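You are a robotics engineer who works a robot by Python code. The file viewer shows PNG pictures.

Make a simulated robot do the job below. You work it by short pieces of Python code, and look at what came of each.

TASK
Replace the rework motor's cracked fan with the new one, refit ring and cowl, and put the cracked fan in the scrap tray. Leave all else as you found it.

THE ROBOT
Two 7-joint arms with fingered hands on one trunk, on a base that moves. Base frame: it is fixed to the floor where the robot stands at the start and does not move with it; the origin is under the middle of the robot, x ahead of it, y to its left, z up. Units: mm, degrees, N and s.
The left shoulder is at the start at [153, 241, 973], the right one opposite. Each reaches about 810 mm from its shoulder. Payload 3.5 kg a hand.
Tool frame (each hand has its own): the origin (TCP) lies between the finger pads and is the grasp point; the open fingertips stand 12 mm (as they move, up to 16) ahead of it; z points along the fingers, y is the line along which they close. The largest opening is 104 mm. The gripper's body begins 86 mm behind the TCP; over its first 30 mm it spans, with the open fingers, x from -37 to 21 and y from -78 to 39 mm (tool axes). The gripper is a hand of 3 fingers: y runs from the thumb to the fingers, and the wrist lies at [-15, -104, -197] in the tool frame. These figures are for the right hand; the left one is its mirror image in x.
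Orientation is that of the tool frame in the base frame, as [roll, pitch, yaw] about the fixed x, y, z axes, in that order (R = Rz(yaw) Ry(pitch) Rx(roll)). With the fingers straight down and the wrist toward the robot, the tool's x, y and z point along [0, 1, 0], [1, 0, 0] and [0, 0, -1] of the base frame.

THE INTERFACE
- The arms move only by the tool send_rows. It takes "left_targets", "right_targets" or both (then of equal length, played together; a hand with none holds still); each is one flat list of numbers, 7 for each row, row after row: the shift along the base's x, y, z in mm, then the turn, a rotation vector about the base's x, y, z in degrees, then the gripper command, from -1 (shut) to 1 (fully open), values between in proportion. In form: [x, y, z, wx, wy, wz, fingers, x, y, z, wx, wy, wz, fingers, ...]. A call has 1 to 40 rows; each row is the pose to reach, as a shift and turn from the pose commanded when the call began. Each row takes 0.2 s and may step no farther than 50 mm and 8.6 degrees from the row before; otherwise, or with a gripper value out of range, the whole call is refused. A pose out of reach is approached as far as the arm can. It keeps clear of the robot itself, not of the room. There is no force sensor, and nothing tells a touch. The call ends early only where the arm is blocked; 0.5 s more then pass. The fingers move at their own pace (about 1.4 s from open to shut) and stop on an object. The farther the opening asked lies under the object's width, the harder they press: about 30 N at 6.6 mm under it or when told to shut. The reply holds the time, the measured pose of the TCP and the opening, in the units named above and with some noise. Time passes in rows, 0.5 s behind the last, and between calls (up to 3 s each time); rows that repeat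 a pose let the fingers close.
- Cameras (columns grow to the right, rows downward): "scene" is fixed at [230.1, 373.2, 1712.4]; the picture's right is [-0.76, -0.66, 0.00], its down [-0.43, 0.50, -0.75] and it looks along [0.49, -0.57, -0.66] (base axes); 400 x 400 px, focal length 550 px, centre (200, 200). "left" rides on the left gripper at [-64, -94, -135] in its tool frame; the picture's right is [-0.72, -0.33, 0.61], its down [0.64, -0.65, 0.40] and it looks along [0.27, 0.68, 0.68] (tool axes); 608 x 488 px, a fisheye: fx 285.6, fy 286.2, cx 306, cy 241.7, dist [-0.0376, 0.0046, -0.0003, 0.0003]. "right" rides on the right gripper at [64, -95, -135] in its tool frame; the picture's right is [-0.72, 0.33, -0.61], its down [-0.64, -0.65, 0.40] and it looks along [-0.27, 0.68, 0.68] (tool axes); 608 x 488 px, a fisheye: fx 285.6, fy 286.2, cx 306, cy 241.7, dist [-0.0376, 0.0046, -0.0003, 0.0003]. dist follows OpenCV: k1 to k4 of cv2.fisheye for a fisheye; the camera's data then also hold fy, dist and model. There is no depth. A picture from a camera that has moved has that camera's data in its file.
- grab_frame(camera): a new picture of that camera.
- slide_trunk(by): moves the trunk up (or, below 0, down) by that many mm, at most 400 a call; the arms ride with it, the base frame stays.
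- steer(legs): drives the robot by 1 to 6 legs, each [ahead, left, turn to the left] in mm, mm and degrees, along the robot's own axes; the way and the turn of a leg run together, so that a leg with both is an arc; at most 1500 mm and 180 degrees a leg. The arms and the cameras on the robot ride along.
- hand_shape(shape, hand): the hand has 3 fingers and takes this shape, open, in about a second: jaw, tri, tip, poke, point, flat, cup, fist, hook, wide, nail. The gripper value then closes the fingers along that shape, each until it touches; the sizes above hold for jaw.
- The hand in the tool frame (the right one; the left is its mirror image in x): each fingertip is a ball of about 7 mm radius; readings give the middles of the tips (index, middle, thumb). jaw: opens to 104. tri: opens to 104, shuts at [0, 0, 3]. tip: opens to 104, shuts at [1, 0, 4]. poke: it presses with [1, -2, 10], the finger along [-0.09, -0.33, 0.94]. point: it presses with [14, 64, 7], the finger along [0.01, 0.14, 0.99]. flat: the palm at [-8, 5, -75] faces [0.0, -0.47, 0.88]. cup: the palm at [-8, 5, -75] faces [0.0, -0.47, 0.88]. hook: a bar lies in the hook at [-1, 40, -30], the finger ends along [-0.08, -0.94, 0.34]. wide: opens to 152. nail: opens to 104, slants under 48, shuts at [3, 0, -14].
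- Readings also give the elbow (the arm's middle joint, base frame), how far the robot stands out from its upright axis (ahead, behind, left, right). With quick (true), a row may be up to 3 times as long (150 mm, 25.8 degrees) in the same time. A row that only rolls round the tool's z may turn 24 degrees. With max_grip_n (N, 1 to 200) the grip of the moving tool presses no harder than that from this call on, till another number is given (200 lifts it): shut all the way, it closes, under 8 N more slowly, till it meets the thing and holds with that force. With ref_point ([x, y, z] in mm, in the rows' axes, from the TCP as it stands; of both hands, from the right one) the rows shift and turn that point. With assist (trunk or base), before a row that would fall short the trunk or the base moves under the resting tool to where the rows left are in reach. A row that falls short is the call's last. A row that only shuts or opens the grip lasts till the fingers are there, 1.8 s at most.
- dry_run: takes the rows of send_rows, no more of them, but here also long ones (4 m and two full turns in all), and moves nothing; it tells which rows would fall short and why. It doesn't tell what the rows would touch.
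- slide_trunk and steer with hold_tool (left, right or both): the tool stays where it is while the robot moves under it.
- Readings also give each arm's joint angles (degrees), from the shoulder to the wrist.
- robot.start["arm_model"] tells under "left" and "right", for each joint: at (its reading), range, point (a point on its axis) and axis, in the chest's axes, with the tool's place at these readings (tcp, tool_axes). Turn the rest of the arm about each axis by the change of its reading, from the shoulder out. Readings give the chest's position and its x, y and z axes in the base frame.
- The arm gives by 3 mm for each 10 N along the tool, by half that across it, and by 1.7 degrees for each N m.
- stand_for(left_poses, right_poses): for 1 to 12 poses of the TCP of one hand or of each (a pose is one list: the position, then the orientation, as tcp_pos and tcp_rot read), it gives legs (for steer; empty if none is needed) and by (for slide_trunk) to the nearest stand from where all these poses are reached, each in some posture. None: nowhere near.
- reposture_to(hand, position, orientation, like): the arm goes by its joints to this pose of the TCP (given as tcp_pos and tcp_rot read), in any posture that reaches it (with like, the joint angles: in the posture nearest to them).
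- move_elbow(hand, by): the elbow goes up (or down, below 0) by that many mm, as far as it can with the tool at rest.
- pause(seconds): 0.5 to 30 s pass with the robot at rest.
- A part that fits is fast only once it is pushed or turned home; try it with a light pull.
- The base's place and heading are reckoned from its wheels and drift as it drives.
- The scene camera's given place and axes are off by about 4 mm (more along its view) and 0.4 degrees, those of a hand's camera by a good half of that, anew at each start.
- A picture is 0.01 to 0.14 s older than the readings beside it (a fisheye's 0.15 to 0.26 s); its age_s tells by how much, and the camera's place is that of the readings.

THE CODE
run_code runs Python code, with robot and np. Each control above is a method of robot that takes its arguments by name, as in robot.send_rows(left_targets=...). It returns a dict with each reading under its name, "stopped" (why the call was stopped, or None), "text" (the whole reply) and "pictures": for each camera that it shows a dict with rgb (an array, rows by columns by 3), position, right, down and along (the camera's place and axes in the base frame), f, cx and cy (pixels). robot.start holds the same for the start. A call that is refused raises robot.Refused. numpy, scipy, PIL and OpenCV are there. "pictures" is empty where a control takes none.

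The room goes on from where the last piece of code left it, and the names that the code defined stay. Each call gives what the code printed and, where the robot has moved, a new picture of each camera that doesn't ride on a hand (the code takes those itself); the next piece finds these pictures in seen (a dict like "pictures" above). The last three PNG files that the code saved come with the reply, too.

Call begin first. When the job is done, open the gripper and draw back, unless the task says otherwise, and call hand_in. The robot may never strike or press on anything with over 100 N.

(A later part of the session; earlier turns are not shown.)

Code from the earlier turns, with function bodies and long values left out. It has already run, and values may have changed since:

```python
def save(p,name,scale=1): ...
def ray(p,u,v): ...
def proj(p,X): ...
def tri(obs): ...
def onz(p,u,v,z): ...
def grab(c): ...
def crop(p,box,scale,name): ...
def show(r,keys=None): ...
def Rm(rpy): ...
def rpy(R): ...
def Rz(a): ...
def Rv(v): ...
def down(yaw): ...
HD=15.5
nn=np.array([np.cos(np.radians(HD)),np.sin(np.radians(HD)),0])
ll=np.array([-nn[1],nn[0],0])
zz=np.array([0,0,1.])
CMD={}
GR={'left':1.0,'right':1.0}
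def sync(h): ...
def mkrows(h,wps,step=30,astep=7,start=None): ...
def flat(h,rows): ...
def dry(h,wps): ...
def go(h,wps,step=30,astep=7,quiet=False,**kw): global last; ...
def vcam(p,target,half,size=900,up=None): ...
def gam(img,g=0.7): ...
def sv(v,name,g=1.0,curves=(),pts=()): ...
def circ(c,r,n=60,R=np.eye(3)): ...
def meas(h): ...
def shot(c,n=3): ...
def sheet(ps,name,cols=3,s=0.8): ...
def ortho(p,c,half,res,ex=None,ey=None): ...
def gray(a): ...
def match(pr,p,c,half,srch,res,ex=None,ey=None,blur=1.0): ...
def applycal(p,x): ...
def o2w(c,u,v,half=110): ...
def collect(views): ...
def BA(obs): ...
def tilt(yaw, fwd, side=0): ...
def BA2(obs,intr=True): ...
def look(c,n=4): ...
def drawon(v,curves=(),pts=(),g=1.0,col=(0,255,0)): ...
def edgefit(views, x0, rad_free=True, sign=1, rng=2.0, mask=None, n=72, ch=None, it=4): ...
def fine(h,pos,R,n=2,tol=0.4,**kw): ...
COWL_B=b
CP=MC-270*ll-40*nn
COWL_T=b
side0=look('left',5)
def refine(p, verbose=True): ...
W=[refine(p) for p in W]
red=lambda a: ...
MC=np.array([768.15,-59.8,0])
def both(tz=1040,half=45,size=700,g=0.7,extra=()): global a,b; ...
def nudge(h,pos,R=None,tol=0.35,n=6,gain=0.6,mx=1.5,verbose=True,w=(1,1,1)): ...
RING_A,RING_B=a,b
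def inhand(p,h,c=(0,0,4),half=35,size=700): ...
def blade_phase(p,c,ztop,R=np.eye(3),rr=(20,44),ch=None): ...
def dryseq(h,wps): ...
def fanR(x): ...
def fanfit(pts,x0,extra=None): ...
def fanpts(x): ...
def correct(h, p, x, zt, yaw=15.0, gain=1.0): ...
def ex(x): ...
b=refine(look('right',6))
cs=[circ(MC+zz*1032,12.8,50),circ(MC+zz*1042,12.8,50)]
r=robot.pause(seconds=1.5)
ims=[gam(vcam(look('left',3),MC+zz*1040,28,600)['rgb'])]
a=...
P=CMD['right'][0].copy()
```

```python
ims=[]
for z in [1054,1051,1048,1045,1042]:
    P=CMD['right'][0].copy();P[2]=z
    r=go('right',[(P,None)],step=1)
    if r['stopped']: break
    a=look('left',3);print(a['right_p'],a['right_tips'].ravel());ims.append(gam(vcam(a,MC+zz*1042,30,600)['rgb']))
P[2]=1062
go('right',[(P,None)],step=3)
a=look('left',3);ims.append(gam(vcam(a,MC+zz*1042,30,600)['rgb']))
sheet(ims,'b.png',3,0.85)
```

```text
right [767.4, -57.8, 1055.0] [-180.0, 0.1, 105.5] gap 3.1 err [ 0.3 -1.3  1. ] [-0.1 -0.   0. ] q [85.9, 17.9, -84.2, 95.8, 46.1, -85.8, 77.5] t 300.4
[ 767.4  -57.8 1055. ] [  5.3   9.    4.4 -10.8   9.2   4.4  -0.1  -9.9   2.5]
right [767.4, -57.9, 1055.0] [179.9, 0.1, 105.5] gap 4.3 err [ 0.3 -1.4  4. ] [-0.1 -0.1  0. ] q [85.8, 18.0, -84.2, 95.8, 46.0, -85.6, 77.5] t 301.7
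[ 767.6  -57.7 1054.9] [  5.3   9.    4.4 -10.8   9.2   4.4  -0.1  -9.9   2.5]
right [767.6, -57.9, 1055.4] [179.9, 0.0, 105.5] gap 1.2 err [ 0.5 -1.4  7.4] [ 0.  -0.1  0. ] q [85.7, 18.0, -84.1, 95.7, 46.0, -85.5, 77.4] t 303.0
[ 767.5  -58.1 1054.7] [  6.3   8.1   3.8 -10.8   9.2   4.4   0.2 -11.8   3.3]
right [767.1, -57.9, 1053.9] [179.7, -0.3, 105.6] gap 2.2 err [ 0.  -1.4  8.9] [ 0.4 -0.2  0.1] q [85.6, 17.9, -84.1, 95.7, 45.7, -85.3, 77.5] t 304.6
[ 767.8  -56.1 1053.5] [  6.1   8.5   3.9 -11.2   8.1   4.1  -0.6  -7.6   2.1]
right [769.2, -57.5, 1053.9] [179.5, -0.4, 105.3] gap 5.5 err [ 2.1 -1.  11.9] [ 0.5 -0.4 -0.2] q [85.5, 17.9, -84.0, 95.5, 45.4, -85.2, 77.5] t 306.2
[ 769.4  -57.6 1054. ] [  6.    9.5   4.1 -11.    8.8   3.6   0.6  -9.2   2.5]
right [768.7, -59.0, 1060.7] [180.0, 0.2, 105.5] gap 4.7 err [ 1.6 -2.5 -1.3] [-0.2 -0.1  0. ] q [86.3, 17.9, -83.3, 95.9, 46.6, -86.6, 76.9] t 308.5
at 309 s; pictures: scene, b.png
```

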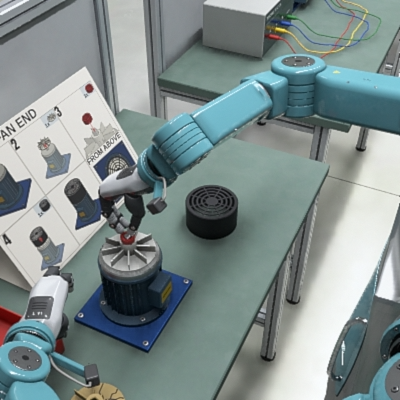

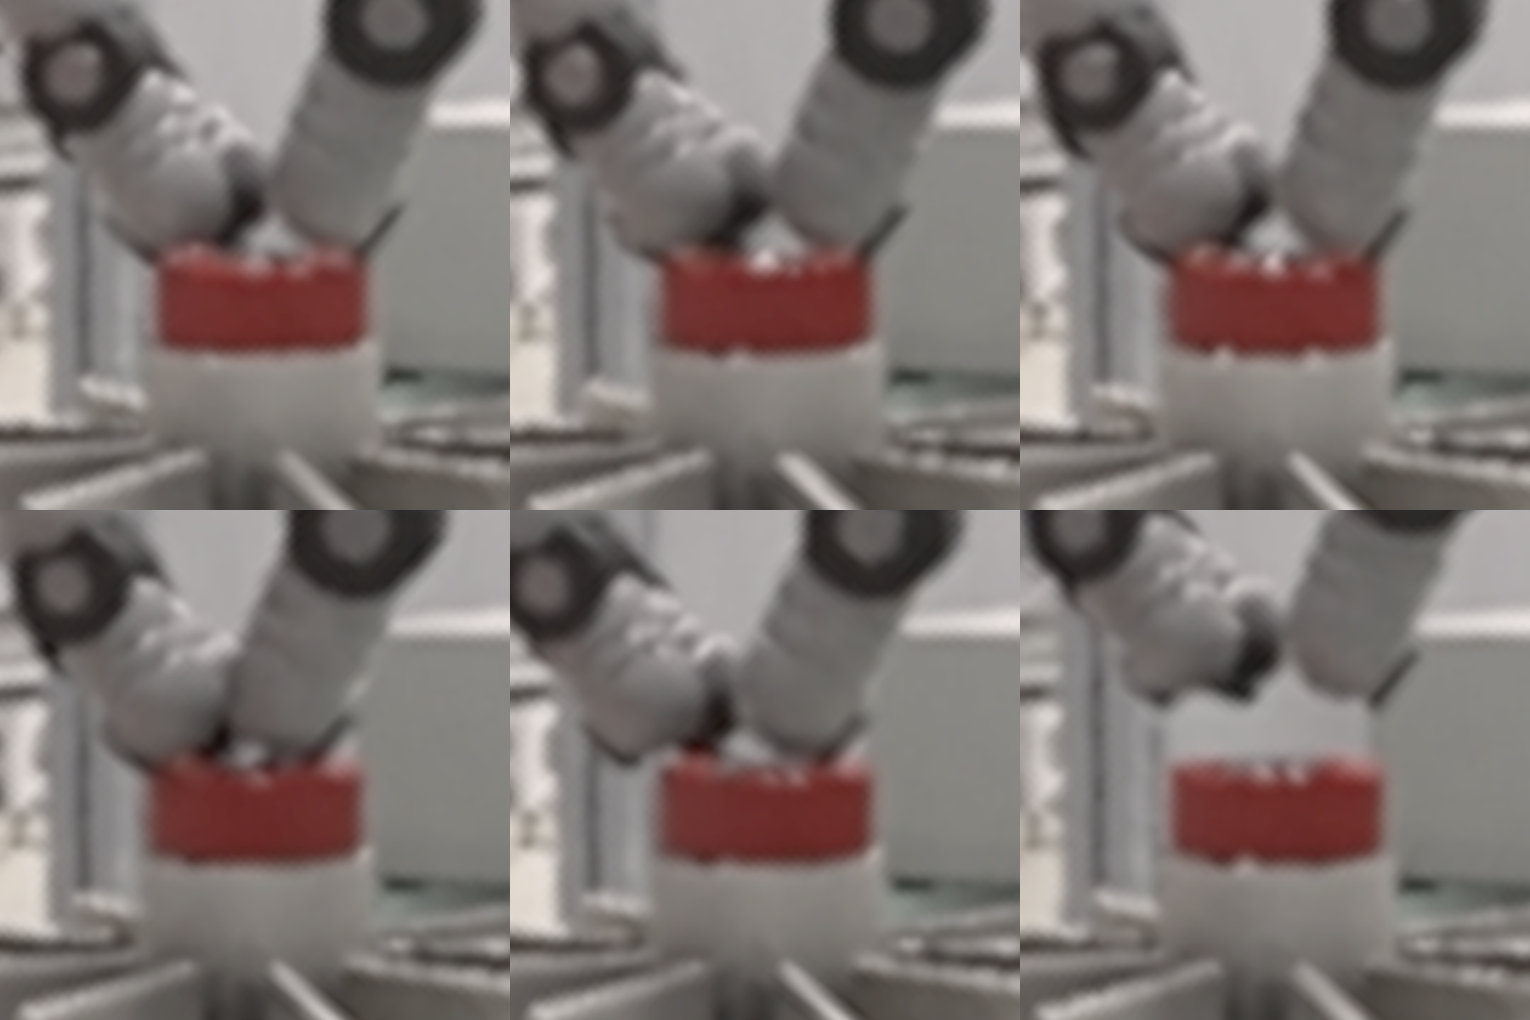

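```python
go('right',[(None,None,-0.2)])
P=CMD['right'][0].copy();P[2]=1042
go('right',[(P,None)],step=4)
go('right',[(None,None,-0.45)],max_grip_n=2)
go('right',[(None,None,-0.8)]*6)
r=robot.pause(seconds=1.5);print(r['right_finger_gap'],r['right_fingertips'])
ims=[gam(vcam(look('left',3),MC+zz*1040,28,600)['rgb'])]
for dz in [2,2]:
    go('right',[(CMD['right'][0]+zz*dz,None)],step=1)
    a=look('left',3);print(a['right_p'],a['right_tips'].ravel());ims.append(gam(vcam(a,MC+zz*1040,28,600)['rgb']))
sheet(ims,'b.png',3,0.85)
```

```text
right [768.8, -59.1, 1060.3] [180.0, 0.2, 105.5] gap 41.2 err [ 1.7 -2.6 -1.7] [-0.2 -0.1  0. ] q [86.2, 17.9, -83.3, 95.9, 46.6, -86.6, 76.9] t 310.1
right [767.8, -57.4, 1041.5] [-179.9, 0.2, 105.5] gap 41.5 err [ 0.7 -0.9 -0.5] [-0.2  0.  -0. ] q [84.2, 17.8, -84.4, 95.4, 44.5, -85.1, 77.5] t 311.4
right [768.0, -57.6, 1041.7] [180.0, 0.2, 105.5] gap 29.8 err [ 0.9 -1.1 -0.3] [-0.2 -0.1  0. ] q [84.2, 17.8, -84.4, 95.4, 44.5, -85.1, 77.5] t 312.5
right [768.0, -57.0, 1041.8] [180.0, 0.2, 105.5] gap 21.3 err [ 0.9 -0.5 -0.2] [-0.2 -0.1  0. ] q [84.2, 17.7, -84.4, 95.3, 44.5, -85.1, 77.5] t 314.2
21.3 [[6.3, 17.6, 3.5], [-10.5, 16.4, 4.4], [-0.1, -19.9, 3.1]]
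right [767.3, -57.9, 1043.2] [180.0, 0.2, 105.5] gap 21.2 err [ 0.2 -1.4 -0.8] [-0.2 -0.1  0. ] q [84.2, 17.8, -84.3, 95.4, 44.5, -85.2, 77.5] t 316.9
[ 767.4  -57.9 1043.4] [  6.3  17.6   3.5 -10.5  16.4   4.4  -0.1 -19.9   3.1]
right [767.2, -58.3, 1044.7] [180.0, 0.2, 105.5] gap 21.1 err [ 0.1 -1.8 -1.3] [-0.2 -0.1  0. ] q [84.5, 17.8, -84.0, 95.4, 44.8, -85.4, 77.2] t 318.3
[ 767.1  -58.6 1044.7] [  6.3  17.6   3.5 -10.5  16.4   4.4  -0.1 -19.9   3.1]
at 319 s; pictures: scene, b.png
```

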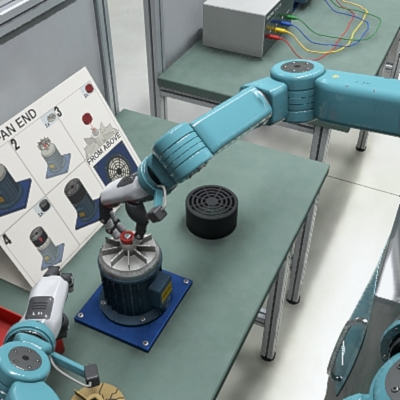

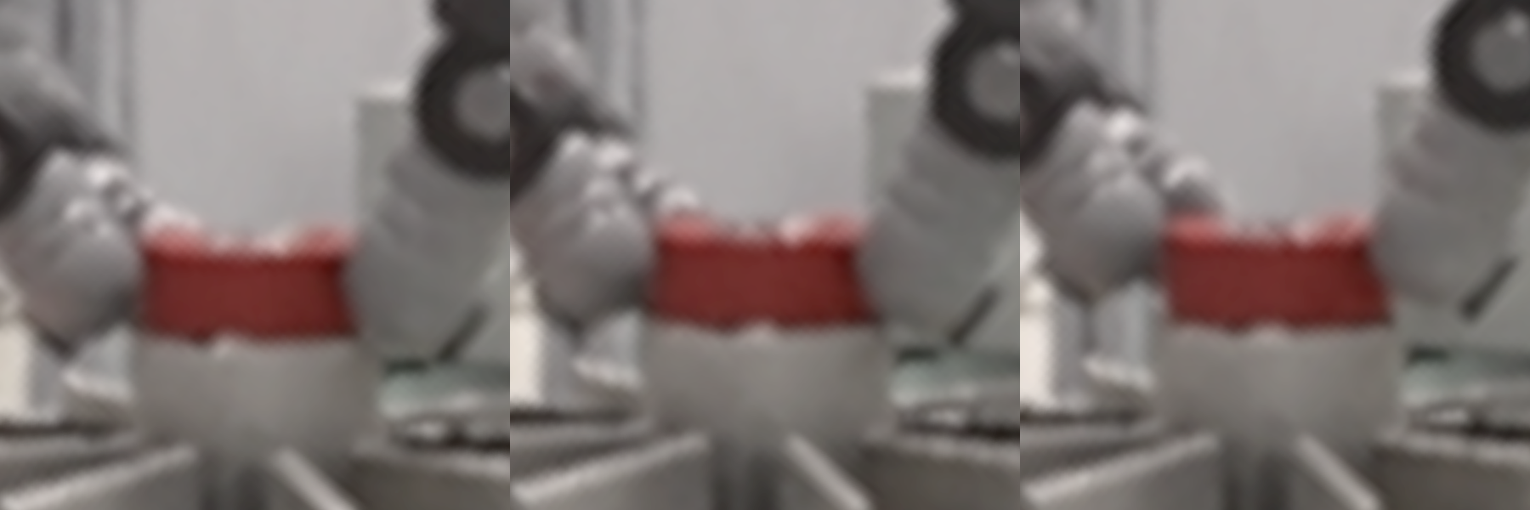

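```python
go('right',[(CMD['right'][0]+zz*2,None)],step=1)
a=look('left',3);ims=[gam(vcam(a,MC+zz*1030,35,600)['rgb'])]
go('right',[(None,None,-0.15)],max_grip_n=25)
P=CMD['right'][0].copy();P[2]=1031.5
go('right',[(P,None)],step=3)
a=look('left',3);ims.append(gam(vcam(a,MC+zz*1030,35,600)['rgb']))
go('right',[(None,None,-0.4)])
go('right',[(None,None,-0.8)]*3)
a=look('left',3);ims.append(gam(vcam(a,MC+zz*1030,35,600)['rgb']))
for z in [1026,1022,1019]:
    P[2]=z
    r=go('right',[(P,None)],step=1)
    if r['stopped']: break
a=look('left',3);ims.append(gam(vcam(a,MC+zz*1030,35,600)['rgb']))
P[2]=a['right_p'][2]-0.5
go('right',[(P,None)],step=2)
go('right',[(None,None,-0.45)])
go('right',[(None,None,-0.1)])
go('right',[(CMD['right'][0]+zz*35,None)],step=6)
a=refine(look('left',5));ims.append(gam(vcam(a,MC+zz*1030,35,600)['rgb']))
b=refine(look('right',5));ims.append(gam(vcam(b,MC+zz*1030,35,600)['rgb']))
sheet(ims,'b.png',3,0.85)
```

```text
right [767.8, -58.2, 1048.2] [180.0, 0.1, 105.5] gap 20.4 err [ 0.7 -1.7  0.2] [-0.1 -0.   0. ] q [84.7, 17.8, -83.9, 95.6, 45.0, -85.7, 77.2] t 319.5
right [768.0, -58.2, 1048.3] [180.0, 0.2, 105.5] gap 41.4 err [ 0.9 -1.7  0.3] [-0.2 -0.1  0. ] q [84.7, 17.8, -83.8, 95.6, 45.0, -85.7, 77.2] t 321.3
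right [767.6, -59.5, 1030.4] [180.0, 0.2, 105.5] gap 41.6 err [ 0.5 -3.  -1.1] [-0.2 -0.1  0. ] q [83.5, 17.9, -85.7, 95.1, 43.6, -83.8, 78.3] t 322.9
right [767.4, -59.5, 1030.5] [180.0, 0.2, 105.5] gap 31.1 err [ 0.3 -3.  -1. ] [-0.2 -0.1  0. ] q [83.5, 17.9, -85.7, 95.2, 43.6, -83.8, 78.3] t 324.3
right [767.0, -58.8, 1029.7] [180.0, 0.1, 105.5] gap 20.5 err [-0.1 -2.3 -1.8] [-0.1 -0.   0. ] q [83.5, 17.9, -85.7, 95.2, 43.6, -83.8, 78.4] t 325.6
right [766.9, -58.3, 1030.5] [179.9, 0.1, 105.5] gap 20.4 err [-0.2 -1.8  4.5] [-0.1 -0.1  0. ] q [83.3, 17.8, -85.7, 95.0, 43.3, -83.6, 78.3] t 327.4
right [767.4, -58.4, 1028.8] [179.5, -0.1, 105.5] gap 20.8 err [ 0.3 -1.9  6.8] [ 0.2 -0.5 -0. ] q [83.1, 17.8, -85.8, 95.1, 42.8, -83.5, 78.5] t 328.4
right [767.5, -58.2, 1028.3] [179.4, -0.1, 105.5] gap 20.9 err [ 0.4 -1.7  9.3] [ 0.3 -0.6 -0. ] q [83.0, 17.8, -85.8, 95.1, 42.6, -83.4, 78.6] t 329.2
right [767.2, -58.3, 1028.9] [179.7, 0.1, 105.6] gap 21.2 err [ 0.1 -1.8  1.1] [-0.  -0.3  0.1] q [83.1, 17.8, -85.5, 95.1, 43.1, -83.7, 78.3] t 330.9
right [766.5, -59.2, 1027.2] [-179.9, 0.1, 105.6] gap 31.0 err [-0.6 -2.7 -0.6] [-0.1  0.1  0.1] q [83.0, 17.8, -85.6, 95.0, 43.1, -83.7, 78.2] t 332.1
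right [766.3, -59.1, 1027.1] [-179.9, 0.1, 105.6] gap 46.7 err [-0.8 -2.6 -0.7] [-0.1  0.1  0.1] q [82.9, 17.8, -85.6, 95.0, 43.1, -83.6, 78.2] t 333.1
right [767.5, -59.7, 1062.4] [-179.9, 0.1, 105.6] gap 47.0 err [ 0.4 -3.2 -0.4] [-0.1  0.1  0.1] q [85.8, 17.9, -82.8, 95.9, 46.3, -86.8, 76.6] t 334.6
refine 13 [ 0.48  0.59 -0.13  0.03  0.05 -0.08] 0.061014231960029974
refine 16 [-0.57 -0.94 -0.15 -0.    0.13 -0.04] 0.06607940998323159
at 336 s; pictures: scene, b.png
```

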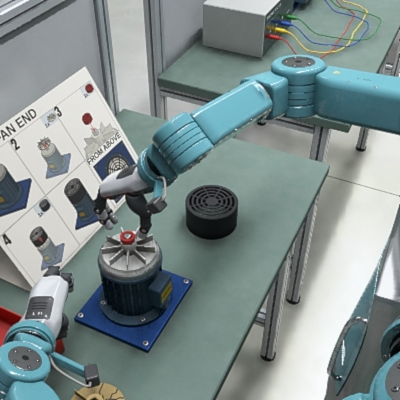

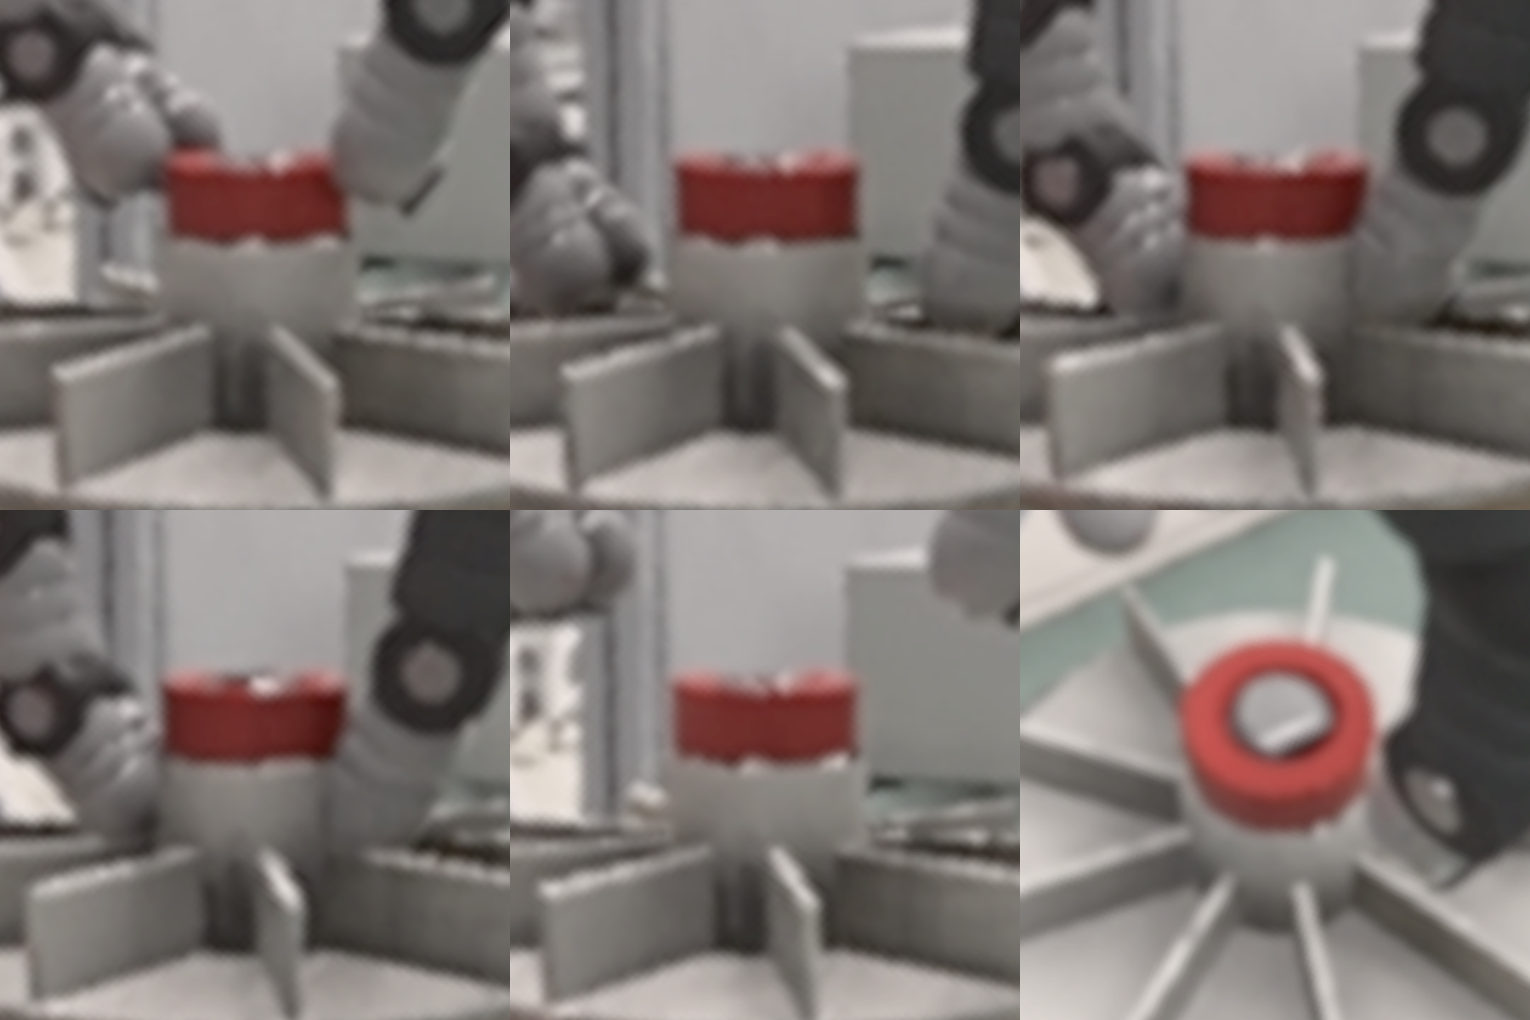

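```python
print('phase',blade_phase(b,MC,1019.5),edgefit([b],[768.2,-59.8,1005.2,48],rad_free=False,sign=1,rng=1.5))
P=CMD['right'][0].copy();P[2]=1042
go('right',[(P,None)],step=4)
go('right',[(None,None,-0.45)],max_grip_n=2)
go('right',[(None,None,-0.8)]*6)
r=robot.pause(seconds=1.5);print(r['right_finger_gap'],r['right_fingertips'])
ims=[gam(vcam(refine(look('left',3),False),MC+zz*1040,28,600)['rgb'])]
for dz in [2,3]:
    go('right',[(CMD['right'][0]+zz*dz,None)],step=1)
    a=refine(look('left',3),False);print(a['right_p'],a['right_tips'].ravel());ims.append(gam(vcam(a,MC+zz*1040,28,600)['rgb']))
sheet(ims,'b.png',3,0.85)
```

```text
phase (np.float64(13.25), np.float32(8.385067)) (array([ 768.61,  -60.72, 1005.61,   48.  ]), 51, np.float64(0.13240293195615038))
right [767.6, -59.2, 1041.4] [-179.9, 0.1, 105.6] gap 47.0 err [ 0.5 -2.7 -0.6] [-0.1  0.1  0.1] q [84.4, 17.9, -84.9, 95.3, 44.7, -84.6, 77.8] t 337.3
right [767.6, -59.3, 1041.4] [-179.9, 0.1, 105.6] gap 29.1 err [ 0.5 -2.8 -0.6] [-0.1  0.1  0.1] q [84.4, 17.9, -84.9, 95.3, 44.7, -84.6, 77.8] t 339.0
right [767.4, -59.3, 1041.5] [-179.9, 0.1, 105.6] gap 20.3 err [ 0.3 -2.8 -0.5] [-0.1  0.1  0.1] q [84.4, 17.9, -84.9, 95.3, 44.7, -84.6, 77.8] t 340.7
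20.3 [[6.0, 16.8, 3.8], [-10.5, 15.6, 3.7], [-0.2, -20.6, 2.4]]
right [768.3, -59.4, 1042.6] [-179.8, 0.1, 105.6] gap 20.2 err [ 1.2 -2.9 -1.4] [-0.1  0.2  0.1] q [84.5, 17.9, -84.9, 95.3, 44.8, -84.7, 77.7] t 343.3
[ 768.3  -59.4 1042.7] [  6.   16.8   3.8 -10.5  15.6   3.7  -0.2 -20.6   2.4]
right [768.1, -59.1, 1045.8] [-179.9, 0.1, 105.6] gap 20.2 err [ 1.  -2.6 -1.2] [-0.1  0.1  0.1] q [84.8, 17.9, -84.6, 95.5, 45.1, -85.1, 77.6] t 344.6
[ 768.1  -59.1 1045.9] [  6.   16.8   3.8 -10.5  15.6   3.7  -0.2 -20.6   2.4]
at 345 s; pictures: scene, b.png
```

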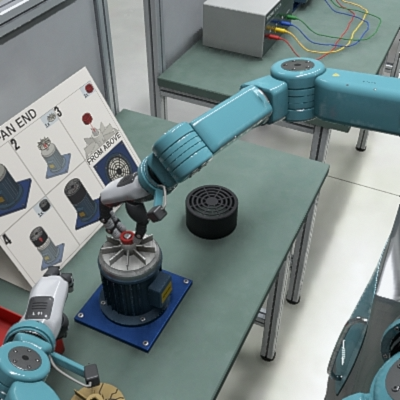

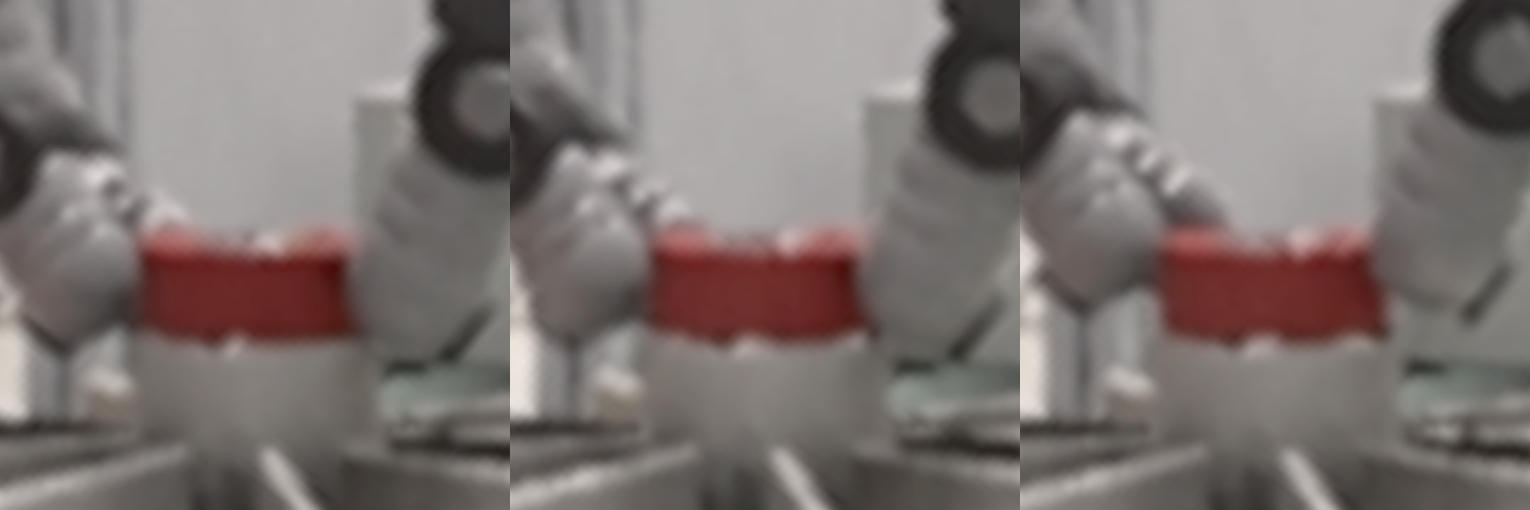

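```python
go('right',[(None,None,-0.1)],max_grip_n=30)
go('right',[(CMD['right'][0]+zz*55,None)],step=10)
go('right',[([CP[0],CP[1],1080],down(HD))],step=25)
go('left',[([735,170,1010],tilt(HD-60,30,0))],step=20)
r=robot.hand_shape(shape='wide',hand='right');GR['right']=1.0
go('right',[(None,None,1.0)])
sync('right')
go('right',[([CP[0],CP[1],985],down(HD))],step=20)
b=refine(look('right',5))
cT=refine(COWL_T)
xc=edgefit([b,cT],[803,-331,921,57],rad_free=False,sign=-1,rng=3,mask=lambda p,X,x:(X[:2]-x[:2])@(p['position'][:2]-x[:2])<0);print(xc)
CC=np.array([xc[0][0],xc[0][1],0])
sheet([drawon(vcam(p,CC+zz*900,80,700),[circ(CC+zz*921,57.5),circ(CC+zz*861,57.5),circ(CC+zz*922,13.5,20)],g=0.6) for p in (b,cT)],'a.png',2,1)
```

```text
right [768.1, -59.1, 1046.3] [-179.9, 0.1, 105.6] gap 45.7 err [ 1.  -2.6 -0.7] [-0.1  0.1  0.1] q [84.8, 17.9, -84.5, 95.5, 45.1, -85.1, 77.5] t 346.7
right [767.1, -58.6, 1102.1] [-179.9, 0.1, 105.6] gap 45.7 err [ 0.  -2.1  0.1] [-0.1  0.1  0.1] q [89.5, 17.4, -80.0, 95.7, 50.1, -90.0, 74.8] t 348.4
right [803.8, -332.6, 1078.8] [-179.9, 0.0, 105.7] gap 45.7 err [ 1.7 -2.1 -1.2] [-0.   0.1  0.2] q [83.2, 67.2, -76.9, 117.3, 58.4, -71.0, 53.5] t 351.1
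left [734.7, 172.0, 1010.0] [149.8, -0.1, 45.5] gap 46.3 err [-0.3  2.   0. ] [-0.1 -0.2 -0. ] q [54.3, 50.5, -55.7, 80.2, 123.9, -41.4, -66.7] t 352.3
right [804.4, -331.4, 1078.7] [-179.9, 0.1, 105.6] gap 151.6 err [ 2.3 -0.9 -1.3] [-0.1  0.1  0.1] q [83.3, 67.1, -76.9, 117.3, 58.3, -71.1, 53.6] t 353.6
right [799.3, -330.8, 985.2] [-179.9, 0.0, 105.6] gap 151.4 err [-2.8 -0.3  0.2] [-0.   0.1  0.1] q [72.6, 65.6, -83.0, 114.9, 44.5, -60.5, 60.4] t 355.6
refine 19 [ 0.65 -0.7  -0.29  0.06  0.04  0.01] 0.06444147534266165
refine 21 [ 0.62 -0.63 -0.17  0.07  0.03  0.03] 0.07187825940724224
(array([ 802.48, -331.92,  921.64,   57.  ]), 68, np.float64(0.1511909055331948))
at 356 s; pictures: scene, a.png
```

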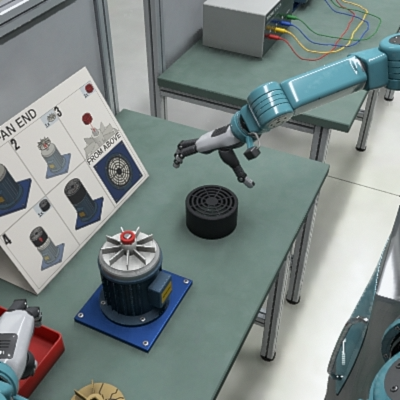

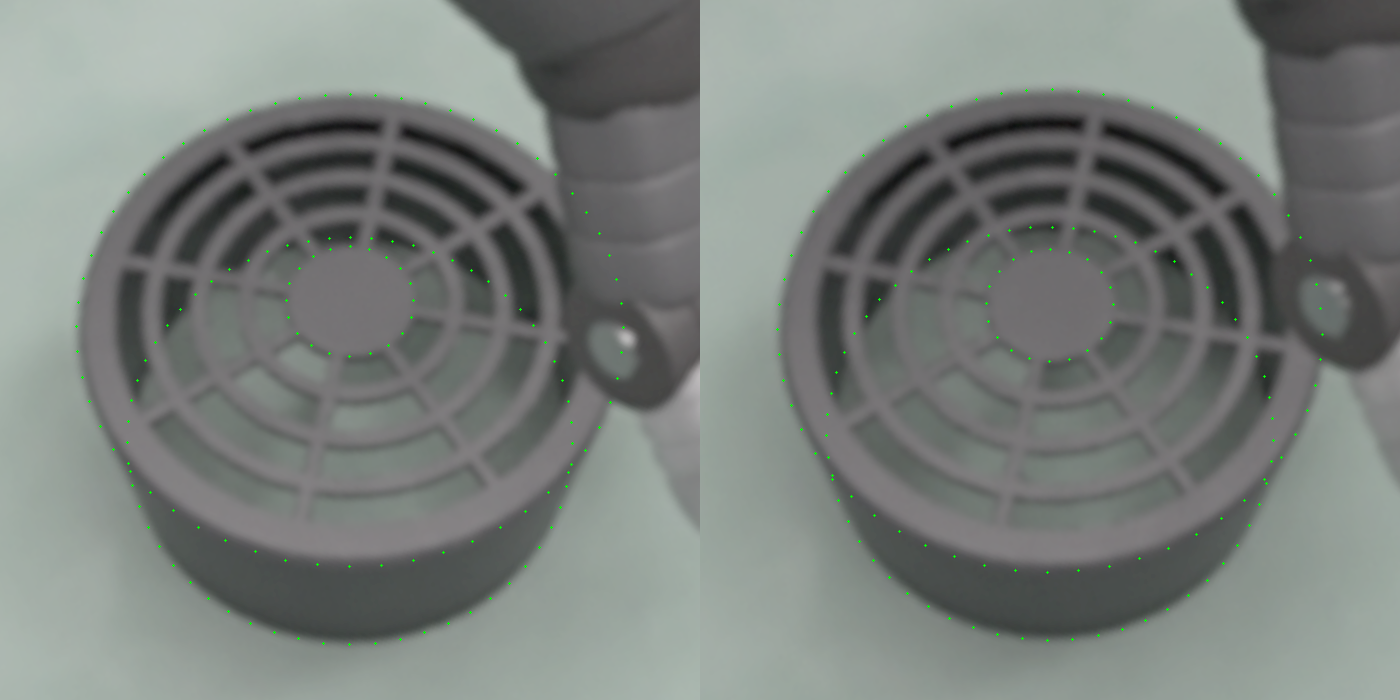

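```python
G5=CC-1.2*nn+1.0*ll+zz*909.5
go('right',[(G5+zz*20+[2,0,0],down(HD))],step=12)
e=np.array(last['right_tcp_pos'])-(G5+zz*20)
go('right',[(CMD['right'][0]-zz*20-e*[0.7,0.7,0],None)],step=5)
print(np.array(last['right_tcp_pos'])-G5)
go('right',[(None,None,0.7)])
go('right',[(None,None,0.3)]*4,max_grip_n=30)
b0=look('right');print(b0['right_p'],b0['right_tips'].ravel())
go('right',[(CMD['right'][0]+zz*30,None)],step=4)
b=look('right');print(b['right_p'],b['right_tips'].ravel())
sheet([gam(inhand(p,'right',(0,0,10),80)['rgb'],0.6) for p in (COWL_B,b)],'a.png',2,1)
```

```text
right [802.6, -330.7, 928.5] [-179.8, 0.1, 105.5] gap 151.4 err [-0.5  0.6 -1. ] [-0.1  0.2 -0. ] q [65.9, 63.1, -84.6, 109.7, 37.1, -54.5, 63.4] t 357.5
right [800.8, -332.9, 909.7] [-179.9, 0.1, 105.6] gap 151.4 err [-1.2 -1.2  0.2] [-0.1  0.1  0.1] q [63.6, 62.1, -84.9, 108.0, 34.4, -52.7, 64.7] t 358.8
[-0.25 -1.62  0.2 ]
right [800.7, -332.9, 909.8] [-179.9, 0.1, 105.6] gap 129.8 err [-1.3 -1.2  0.3] [-0.1  0.1  0.1] q [63.6, 62.1, -84.9, 108.0, 34.5, -52.7, 64.7] t 360.2
right [800.0, -333.5, 911.8] [180.0, 0.0, 105.6] gap 109.7 err [-2.  -1.8  2.3] [0.  0.  0.1] q [63.7, 62.3, -84.8, 108.2, 34.6, -52.7, 64.7] t 361.8
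[ 800.  -333.5  911.8] [  6.6  65.3   0.2 -10.4  62.5   1.6  -1.3 -62.3   0.1]
right [799.5, -332.1, 940.5] [-179.9, 0.1, 105.6] gap 109.7 err [-2.5 -0.4  1. ] [-0.1  0.1  0.1] q [66.2, 63.9, -83.3, 111.3, 38.3, -56.0, 62.6] t 364.3
[ 799.6 -332.   940.4] [  5.2  63.6   0.5 -10.4  62.5   1.6   1.2 -63.1  -0.3]
at 365 s; pictures: scene, a.png
```

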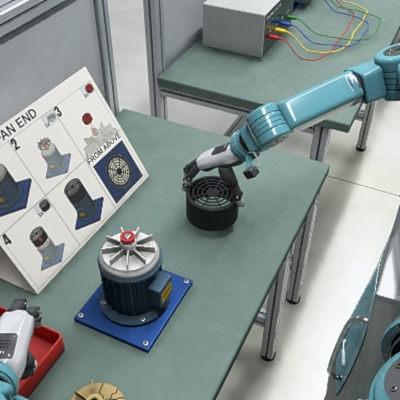

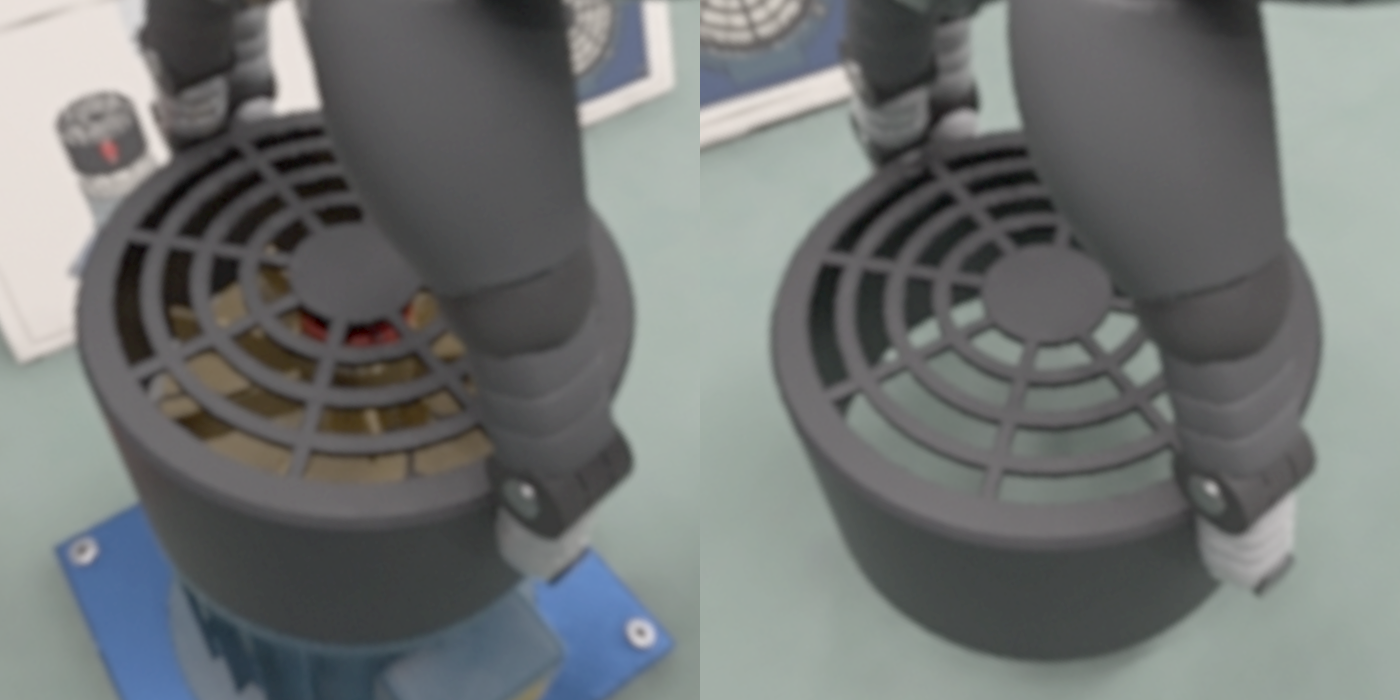

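```python
robot.pause(seconds=3)
b2=look('right');print(b2['right_tips'].ravel(),b2['r']['right_finger_gap'])
def cowlpts(p,c=(0,0,-8)):
    R=p['right_R'];o=p['right_p']+R@np.array(c,float)
    return [circ(o,57.5,60,R),circ(o,13.5,20,R),circ(o+R[:,2]*60,57.5,60,R)]
sheet([drawon(inhand(p,'right',(0,0,10),80),cowlpts(p),g=0.6) for p in (b0,b,b2,COWL_B)],'a.png',2,1)
```

```text
[  5.2  63.6   0.5 -10.4  62.5   1.6   1.2 -63.1  -0.3] 109.8
at 368 s; pictures: scene, a.png
```

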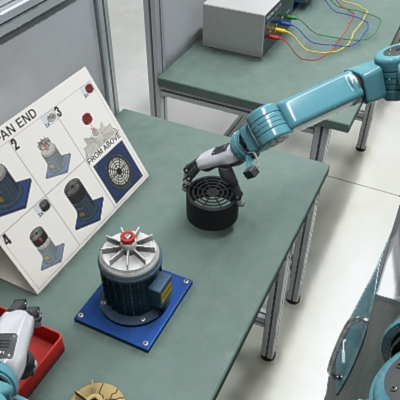

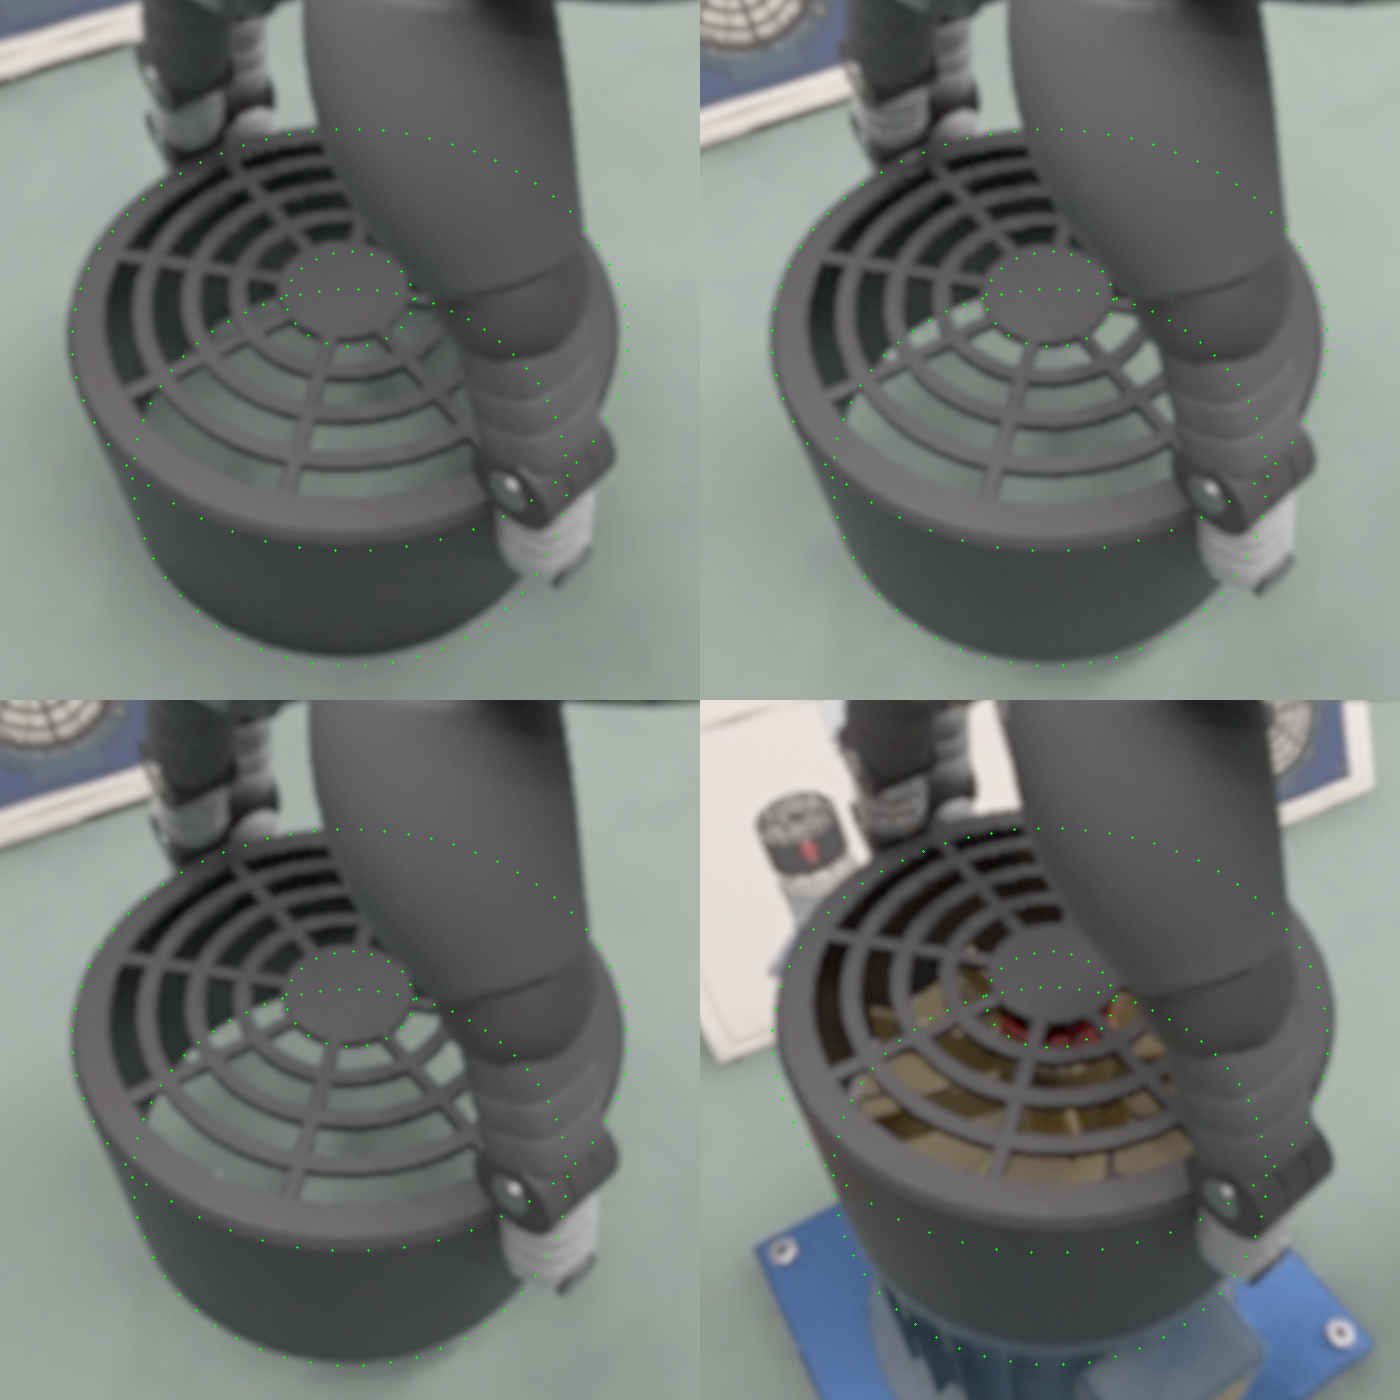

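```python
P=CMD['right'][0].copy();P[2]=1125
go('right',[(P,None)],step=12)
go('right',[(MC+zz*1125+ll*1.0,None)],step=12)
go('right',[(MC+zz*1102+ll*1.0,None)],step=6)
a=refine(look('left',5));b=refine(look('right',5));print(b['right_p'],b['right_tips'].ravel())
zt=b['right_p'][2]+8.5
cs=[circ(MC+zz*zt,57.5),circ(MC+zz*(zt-60),57.5),circ(MC+zz*zt,13.5,20),circ(MC+zz*989,57.5)]
sheet([drawon(vcam(p,MC+zz*tz,85,750),cs,g=0.6) for p,tz in ((a,1050),(b,1080))],'a.png',2,1)
```

```text
right [798.3, -331.9, 1124.6] [-179.8, 0.1, 105.6] gap 109.4 err [-3.7 -0.2 -0.4] [-0.1  0.2  0.1] q [87.3, 66.8, -73.2, 117.6, 63.7, -76.9, 51.5] t 371.9
right [766.2, -60.6, 1126.2] [179.7, 0.2, 105.4] gap 109.2 err [-1.7 -1.8  1.2] [-0.1 -0.3 -0.1] q [93.0, 17.8, -79.6, 96.2, 53.3, -91.3, 74.9] t 376.8
right [767.5, -60.6, 1101.1] [179.7, 0.1, 105.4] gap 109.2 err [-0.4 -1.8 -0.9] [-0.  -0.3 -0.1] q [91.3, 18.1, -82.0, 96.6, 51.4, -88.9, 76.3] t 378.1
refine 17 [-0.48  0.27 -0.71  0.01 -0.09 -0.05] 0.05935414843852982
refine 12 [-0.05 -0.81  0.94  0.02  0.1   0.07] 0.08498109547880972
[ 766.4  -58.9 1103. ] [  6.7  62.6   0.1 -10.8  61.    2.2   0.  -64.1   0.5]
at 379 s; pictures: scene, a.png
```

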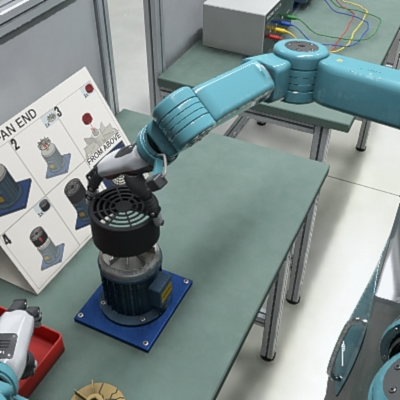

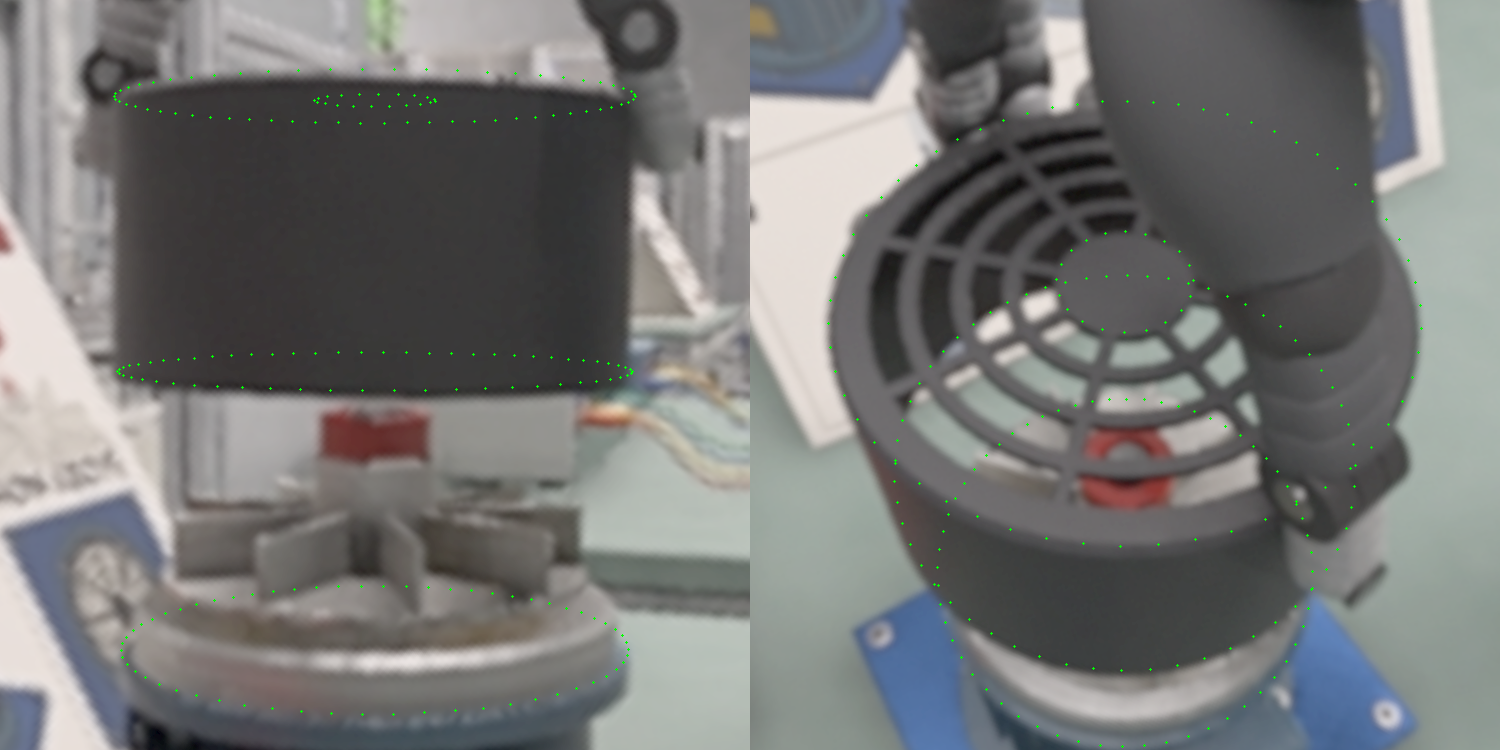

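```python
P=CMD['right'][0].copy();P[2]=1057
go('right',[(P,None)],step=3)
def cowlcheck(tz=1020):
    global a,b
    a=refine(look('left',4),False);b=refine(look('right',4),False);print(b['right_p'],b['right_tips'].ravel())
    zt=b['right_p'][2]+8
    cs=[circ(MC+zz*zt,57.5),circ(MC+zz*(zt-60),57.5),circ(MC+zz*zt,13.5,20)]
    sheet([drawon(vcam(p,MC+zz*t,80,750),cs,g=0.6) for p,t in ((a,tz),(b,tz+20))],'a.png',2,1)
cowlcheck()
```

```text
right [767.4, -59.5, 1057.6] [179.7, 0.1, 105.4] gap 109.3 err [-0.5 -0.7  0.6] [-0.  -0.3 -0.1] q [86.6, 18.3, -84.5, 96.6, 46.5, -85.8, 78.1] t 382.5
[ 767.4  -59.4 1057.4] [  6.7  62.6   0.1 -11.   61.4   3.2   2.7 -64.3   0. ]
at 383 s; pictures: scene, a.png
```

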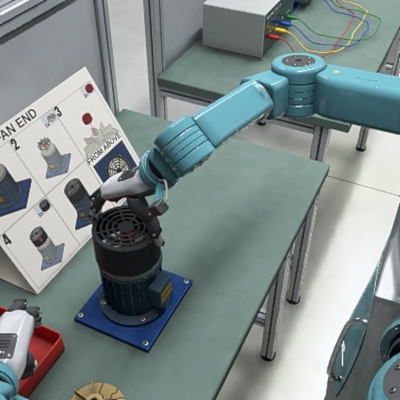

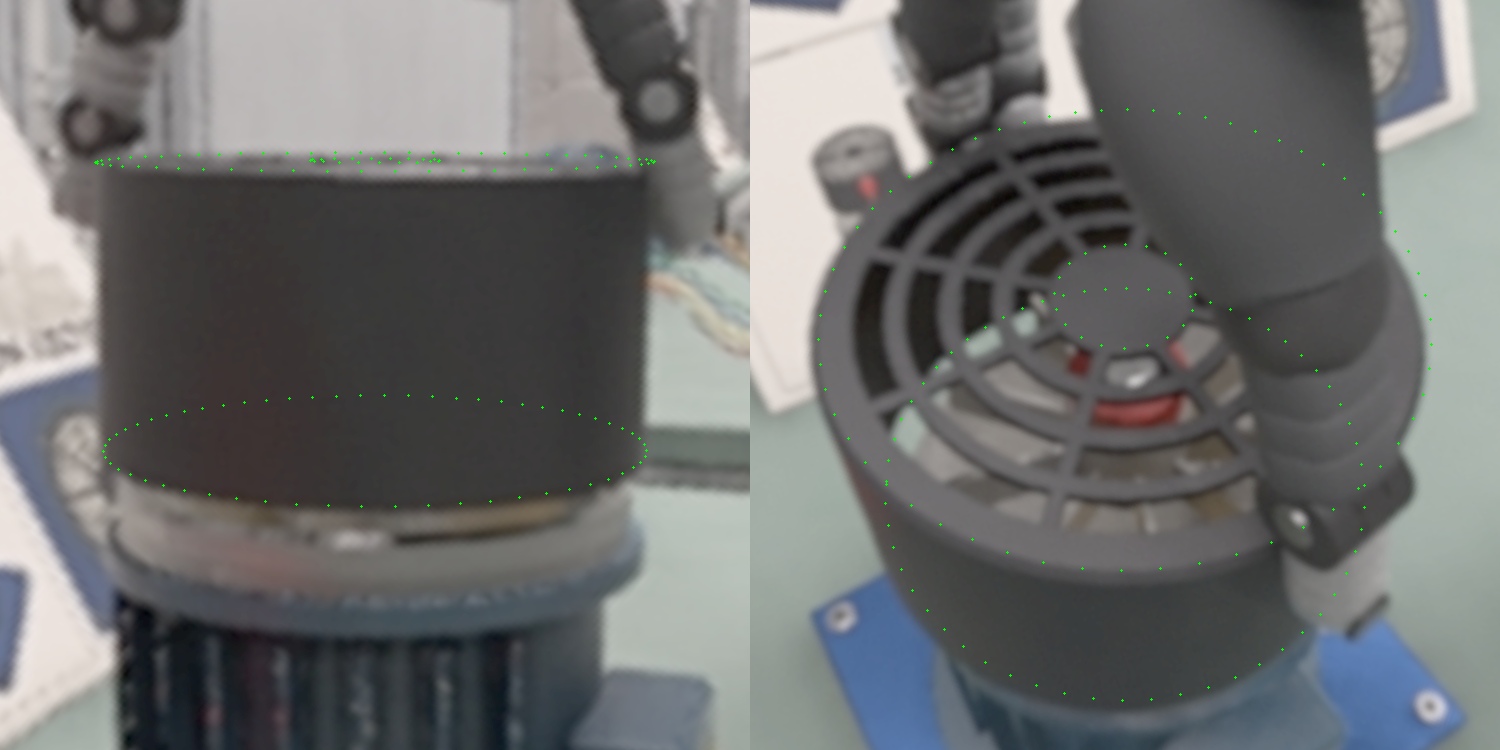

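```python
P=CMD['right'][0].copy();P[1]-=0.9;P[0]+=0.2
for z in [1052,1048,1044,1041,1039]:
    P[2]=z
    r=go('right',[(P,None)],step=1.5)
    print(np.ravel(r['right_fingertips']))
    if r['right_tcp_pos'][2]-z>3: break
cowlcheck(1015)
```

```text
right [766.3, -60.2, 1051.5] [179.7, 0.1, 105.4] gap 109.0 err [-1.8 -0.5 -0.5] [-0.  -0.3 -0.1] q [86.0, 18.3, -84.8, 96.5, 45.9, -85.5, 78.2] t 384.4
[  6.7  62.6   0.1 -11.   61.4   3.2   0.8 -64.4   0.5]
right [766.4, -60.4, 1049.2] [179.6, 0.0, 105.5] gap 109.0 err [-1.7 -0.7  1.2] [ 0.1 -0.4  0. ] q [85.6, 18.5, -85.0, 96.7, 45.4, -85.2, 78.4] t 385.2
[  6.7  62.6   0.1 -11.   61.4   3.2  -0.2 -63.8  -0.4]
right [766.6, -61.2, 1044.3] [179.6, 0.0, 105.5] gap 109.0 err [-1.5 -1.5  0.3] [ 0.1 -0.4  0. ] q [85.2, 18.5, -85.2, 96.6, 45.0, -84.9, 78.5] t 386.0
[  6.7  62.6   0.1 -11.   61.4   3.2  -0.2 -63.8  -0.4]
right [767.8, -60.0, 1040.8] [179.7, 0.0, 105.4] gap 109.0 err [-0.3 -0.3 -0.2] [ 0.1 -0.3 -0.1] q [84.9, 18.5, -85.4, 96.5, 44.7, -84.6, 78.6] t 386.7
[  6.7  62.6   0.1 -11.   61.4   3.2  -0.2 -63.8  -0.4]
right [767.9, -60.0, 1040.5] [179.7, 0.0, 105.3] gap 109.0 err [-0.2 -0.3  1.5] [ 0.1 -0.3 -0.2] q [84.8, 18.5, -85.3, 96.4, 44.6, -84.6, 78.5] t 387.2
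[  5.9  64.2   0.3 -11.   61.4   3.2  -0.2 -63.8  -0.4]
[ 768.1  -60.3 1040.3] [  5.9  64.2   0.3 -11.   61.4   3.2  -0.2 -63.8  -0.4]
at 388 s; pictures: scene, a.png
```

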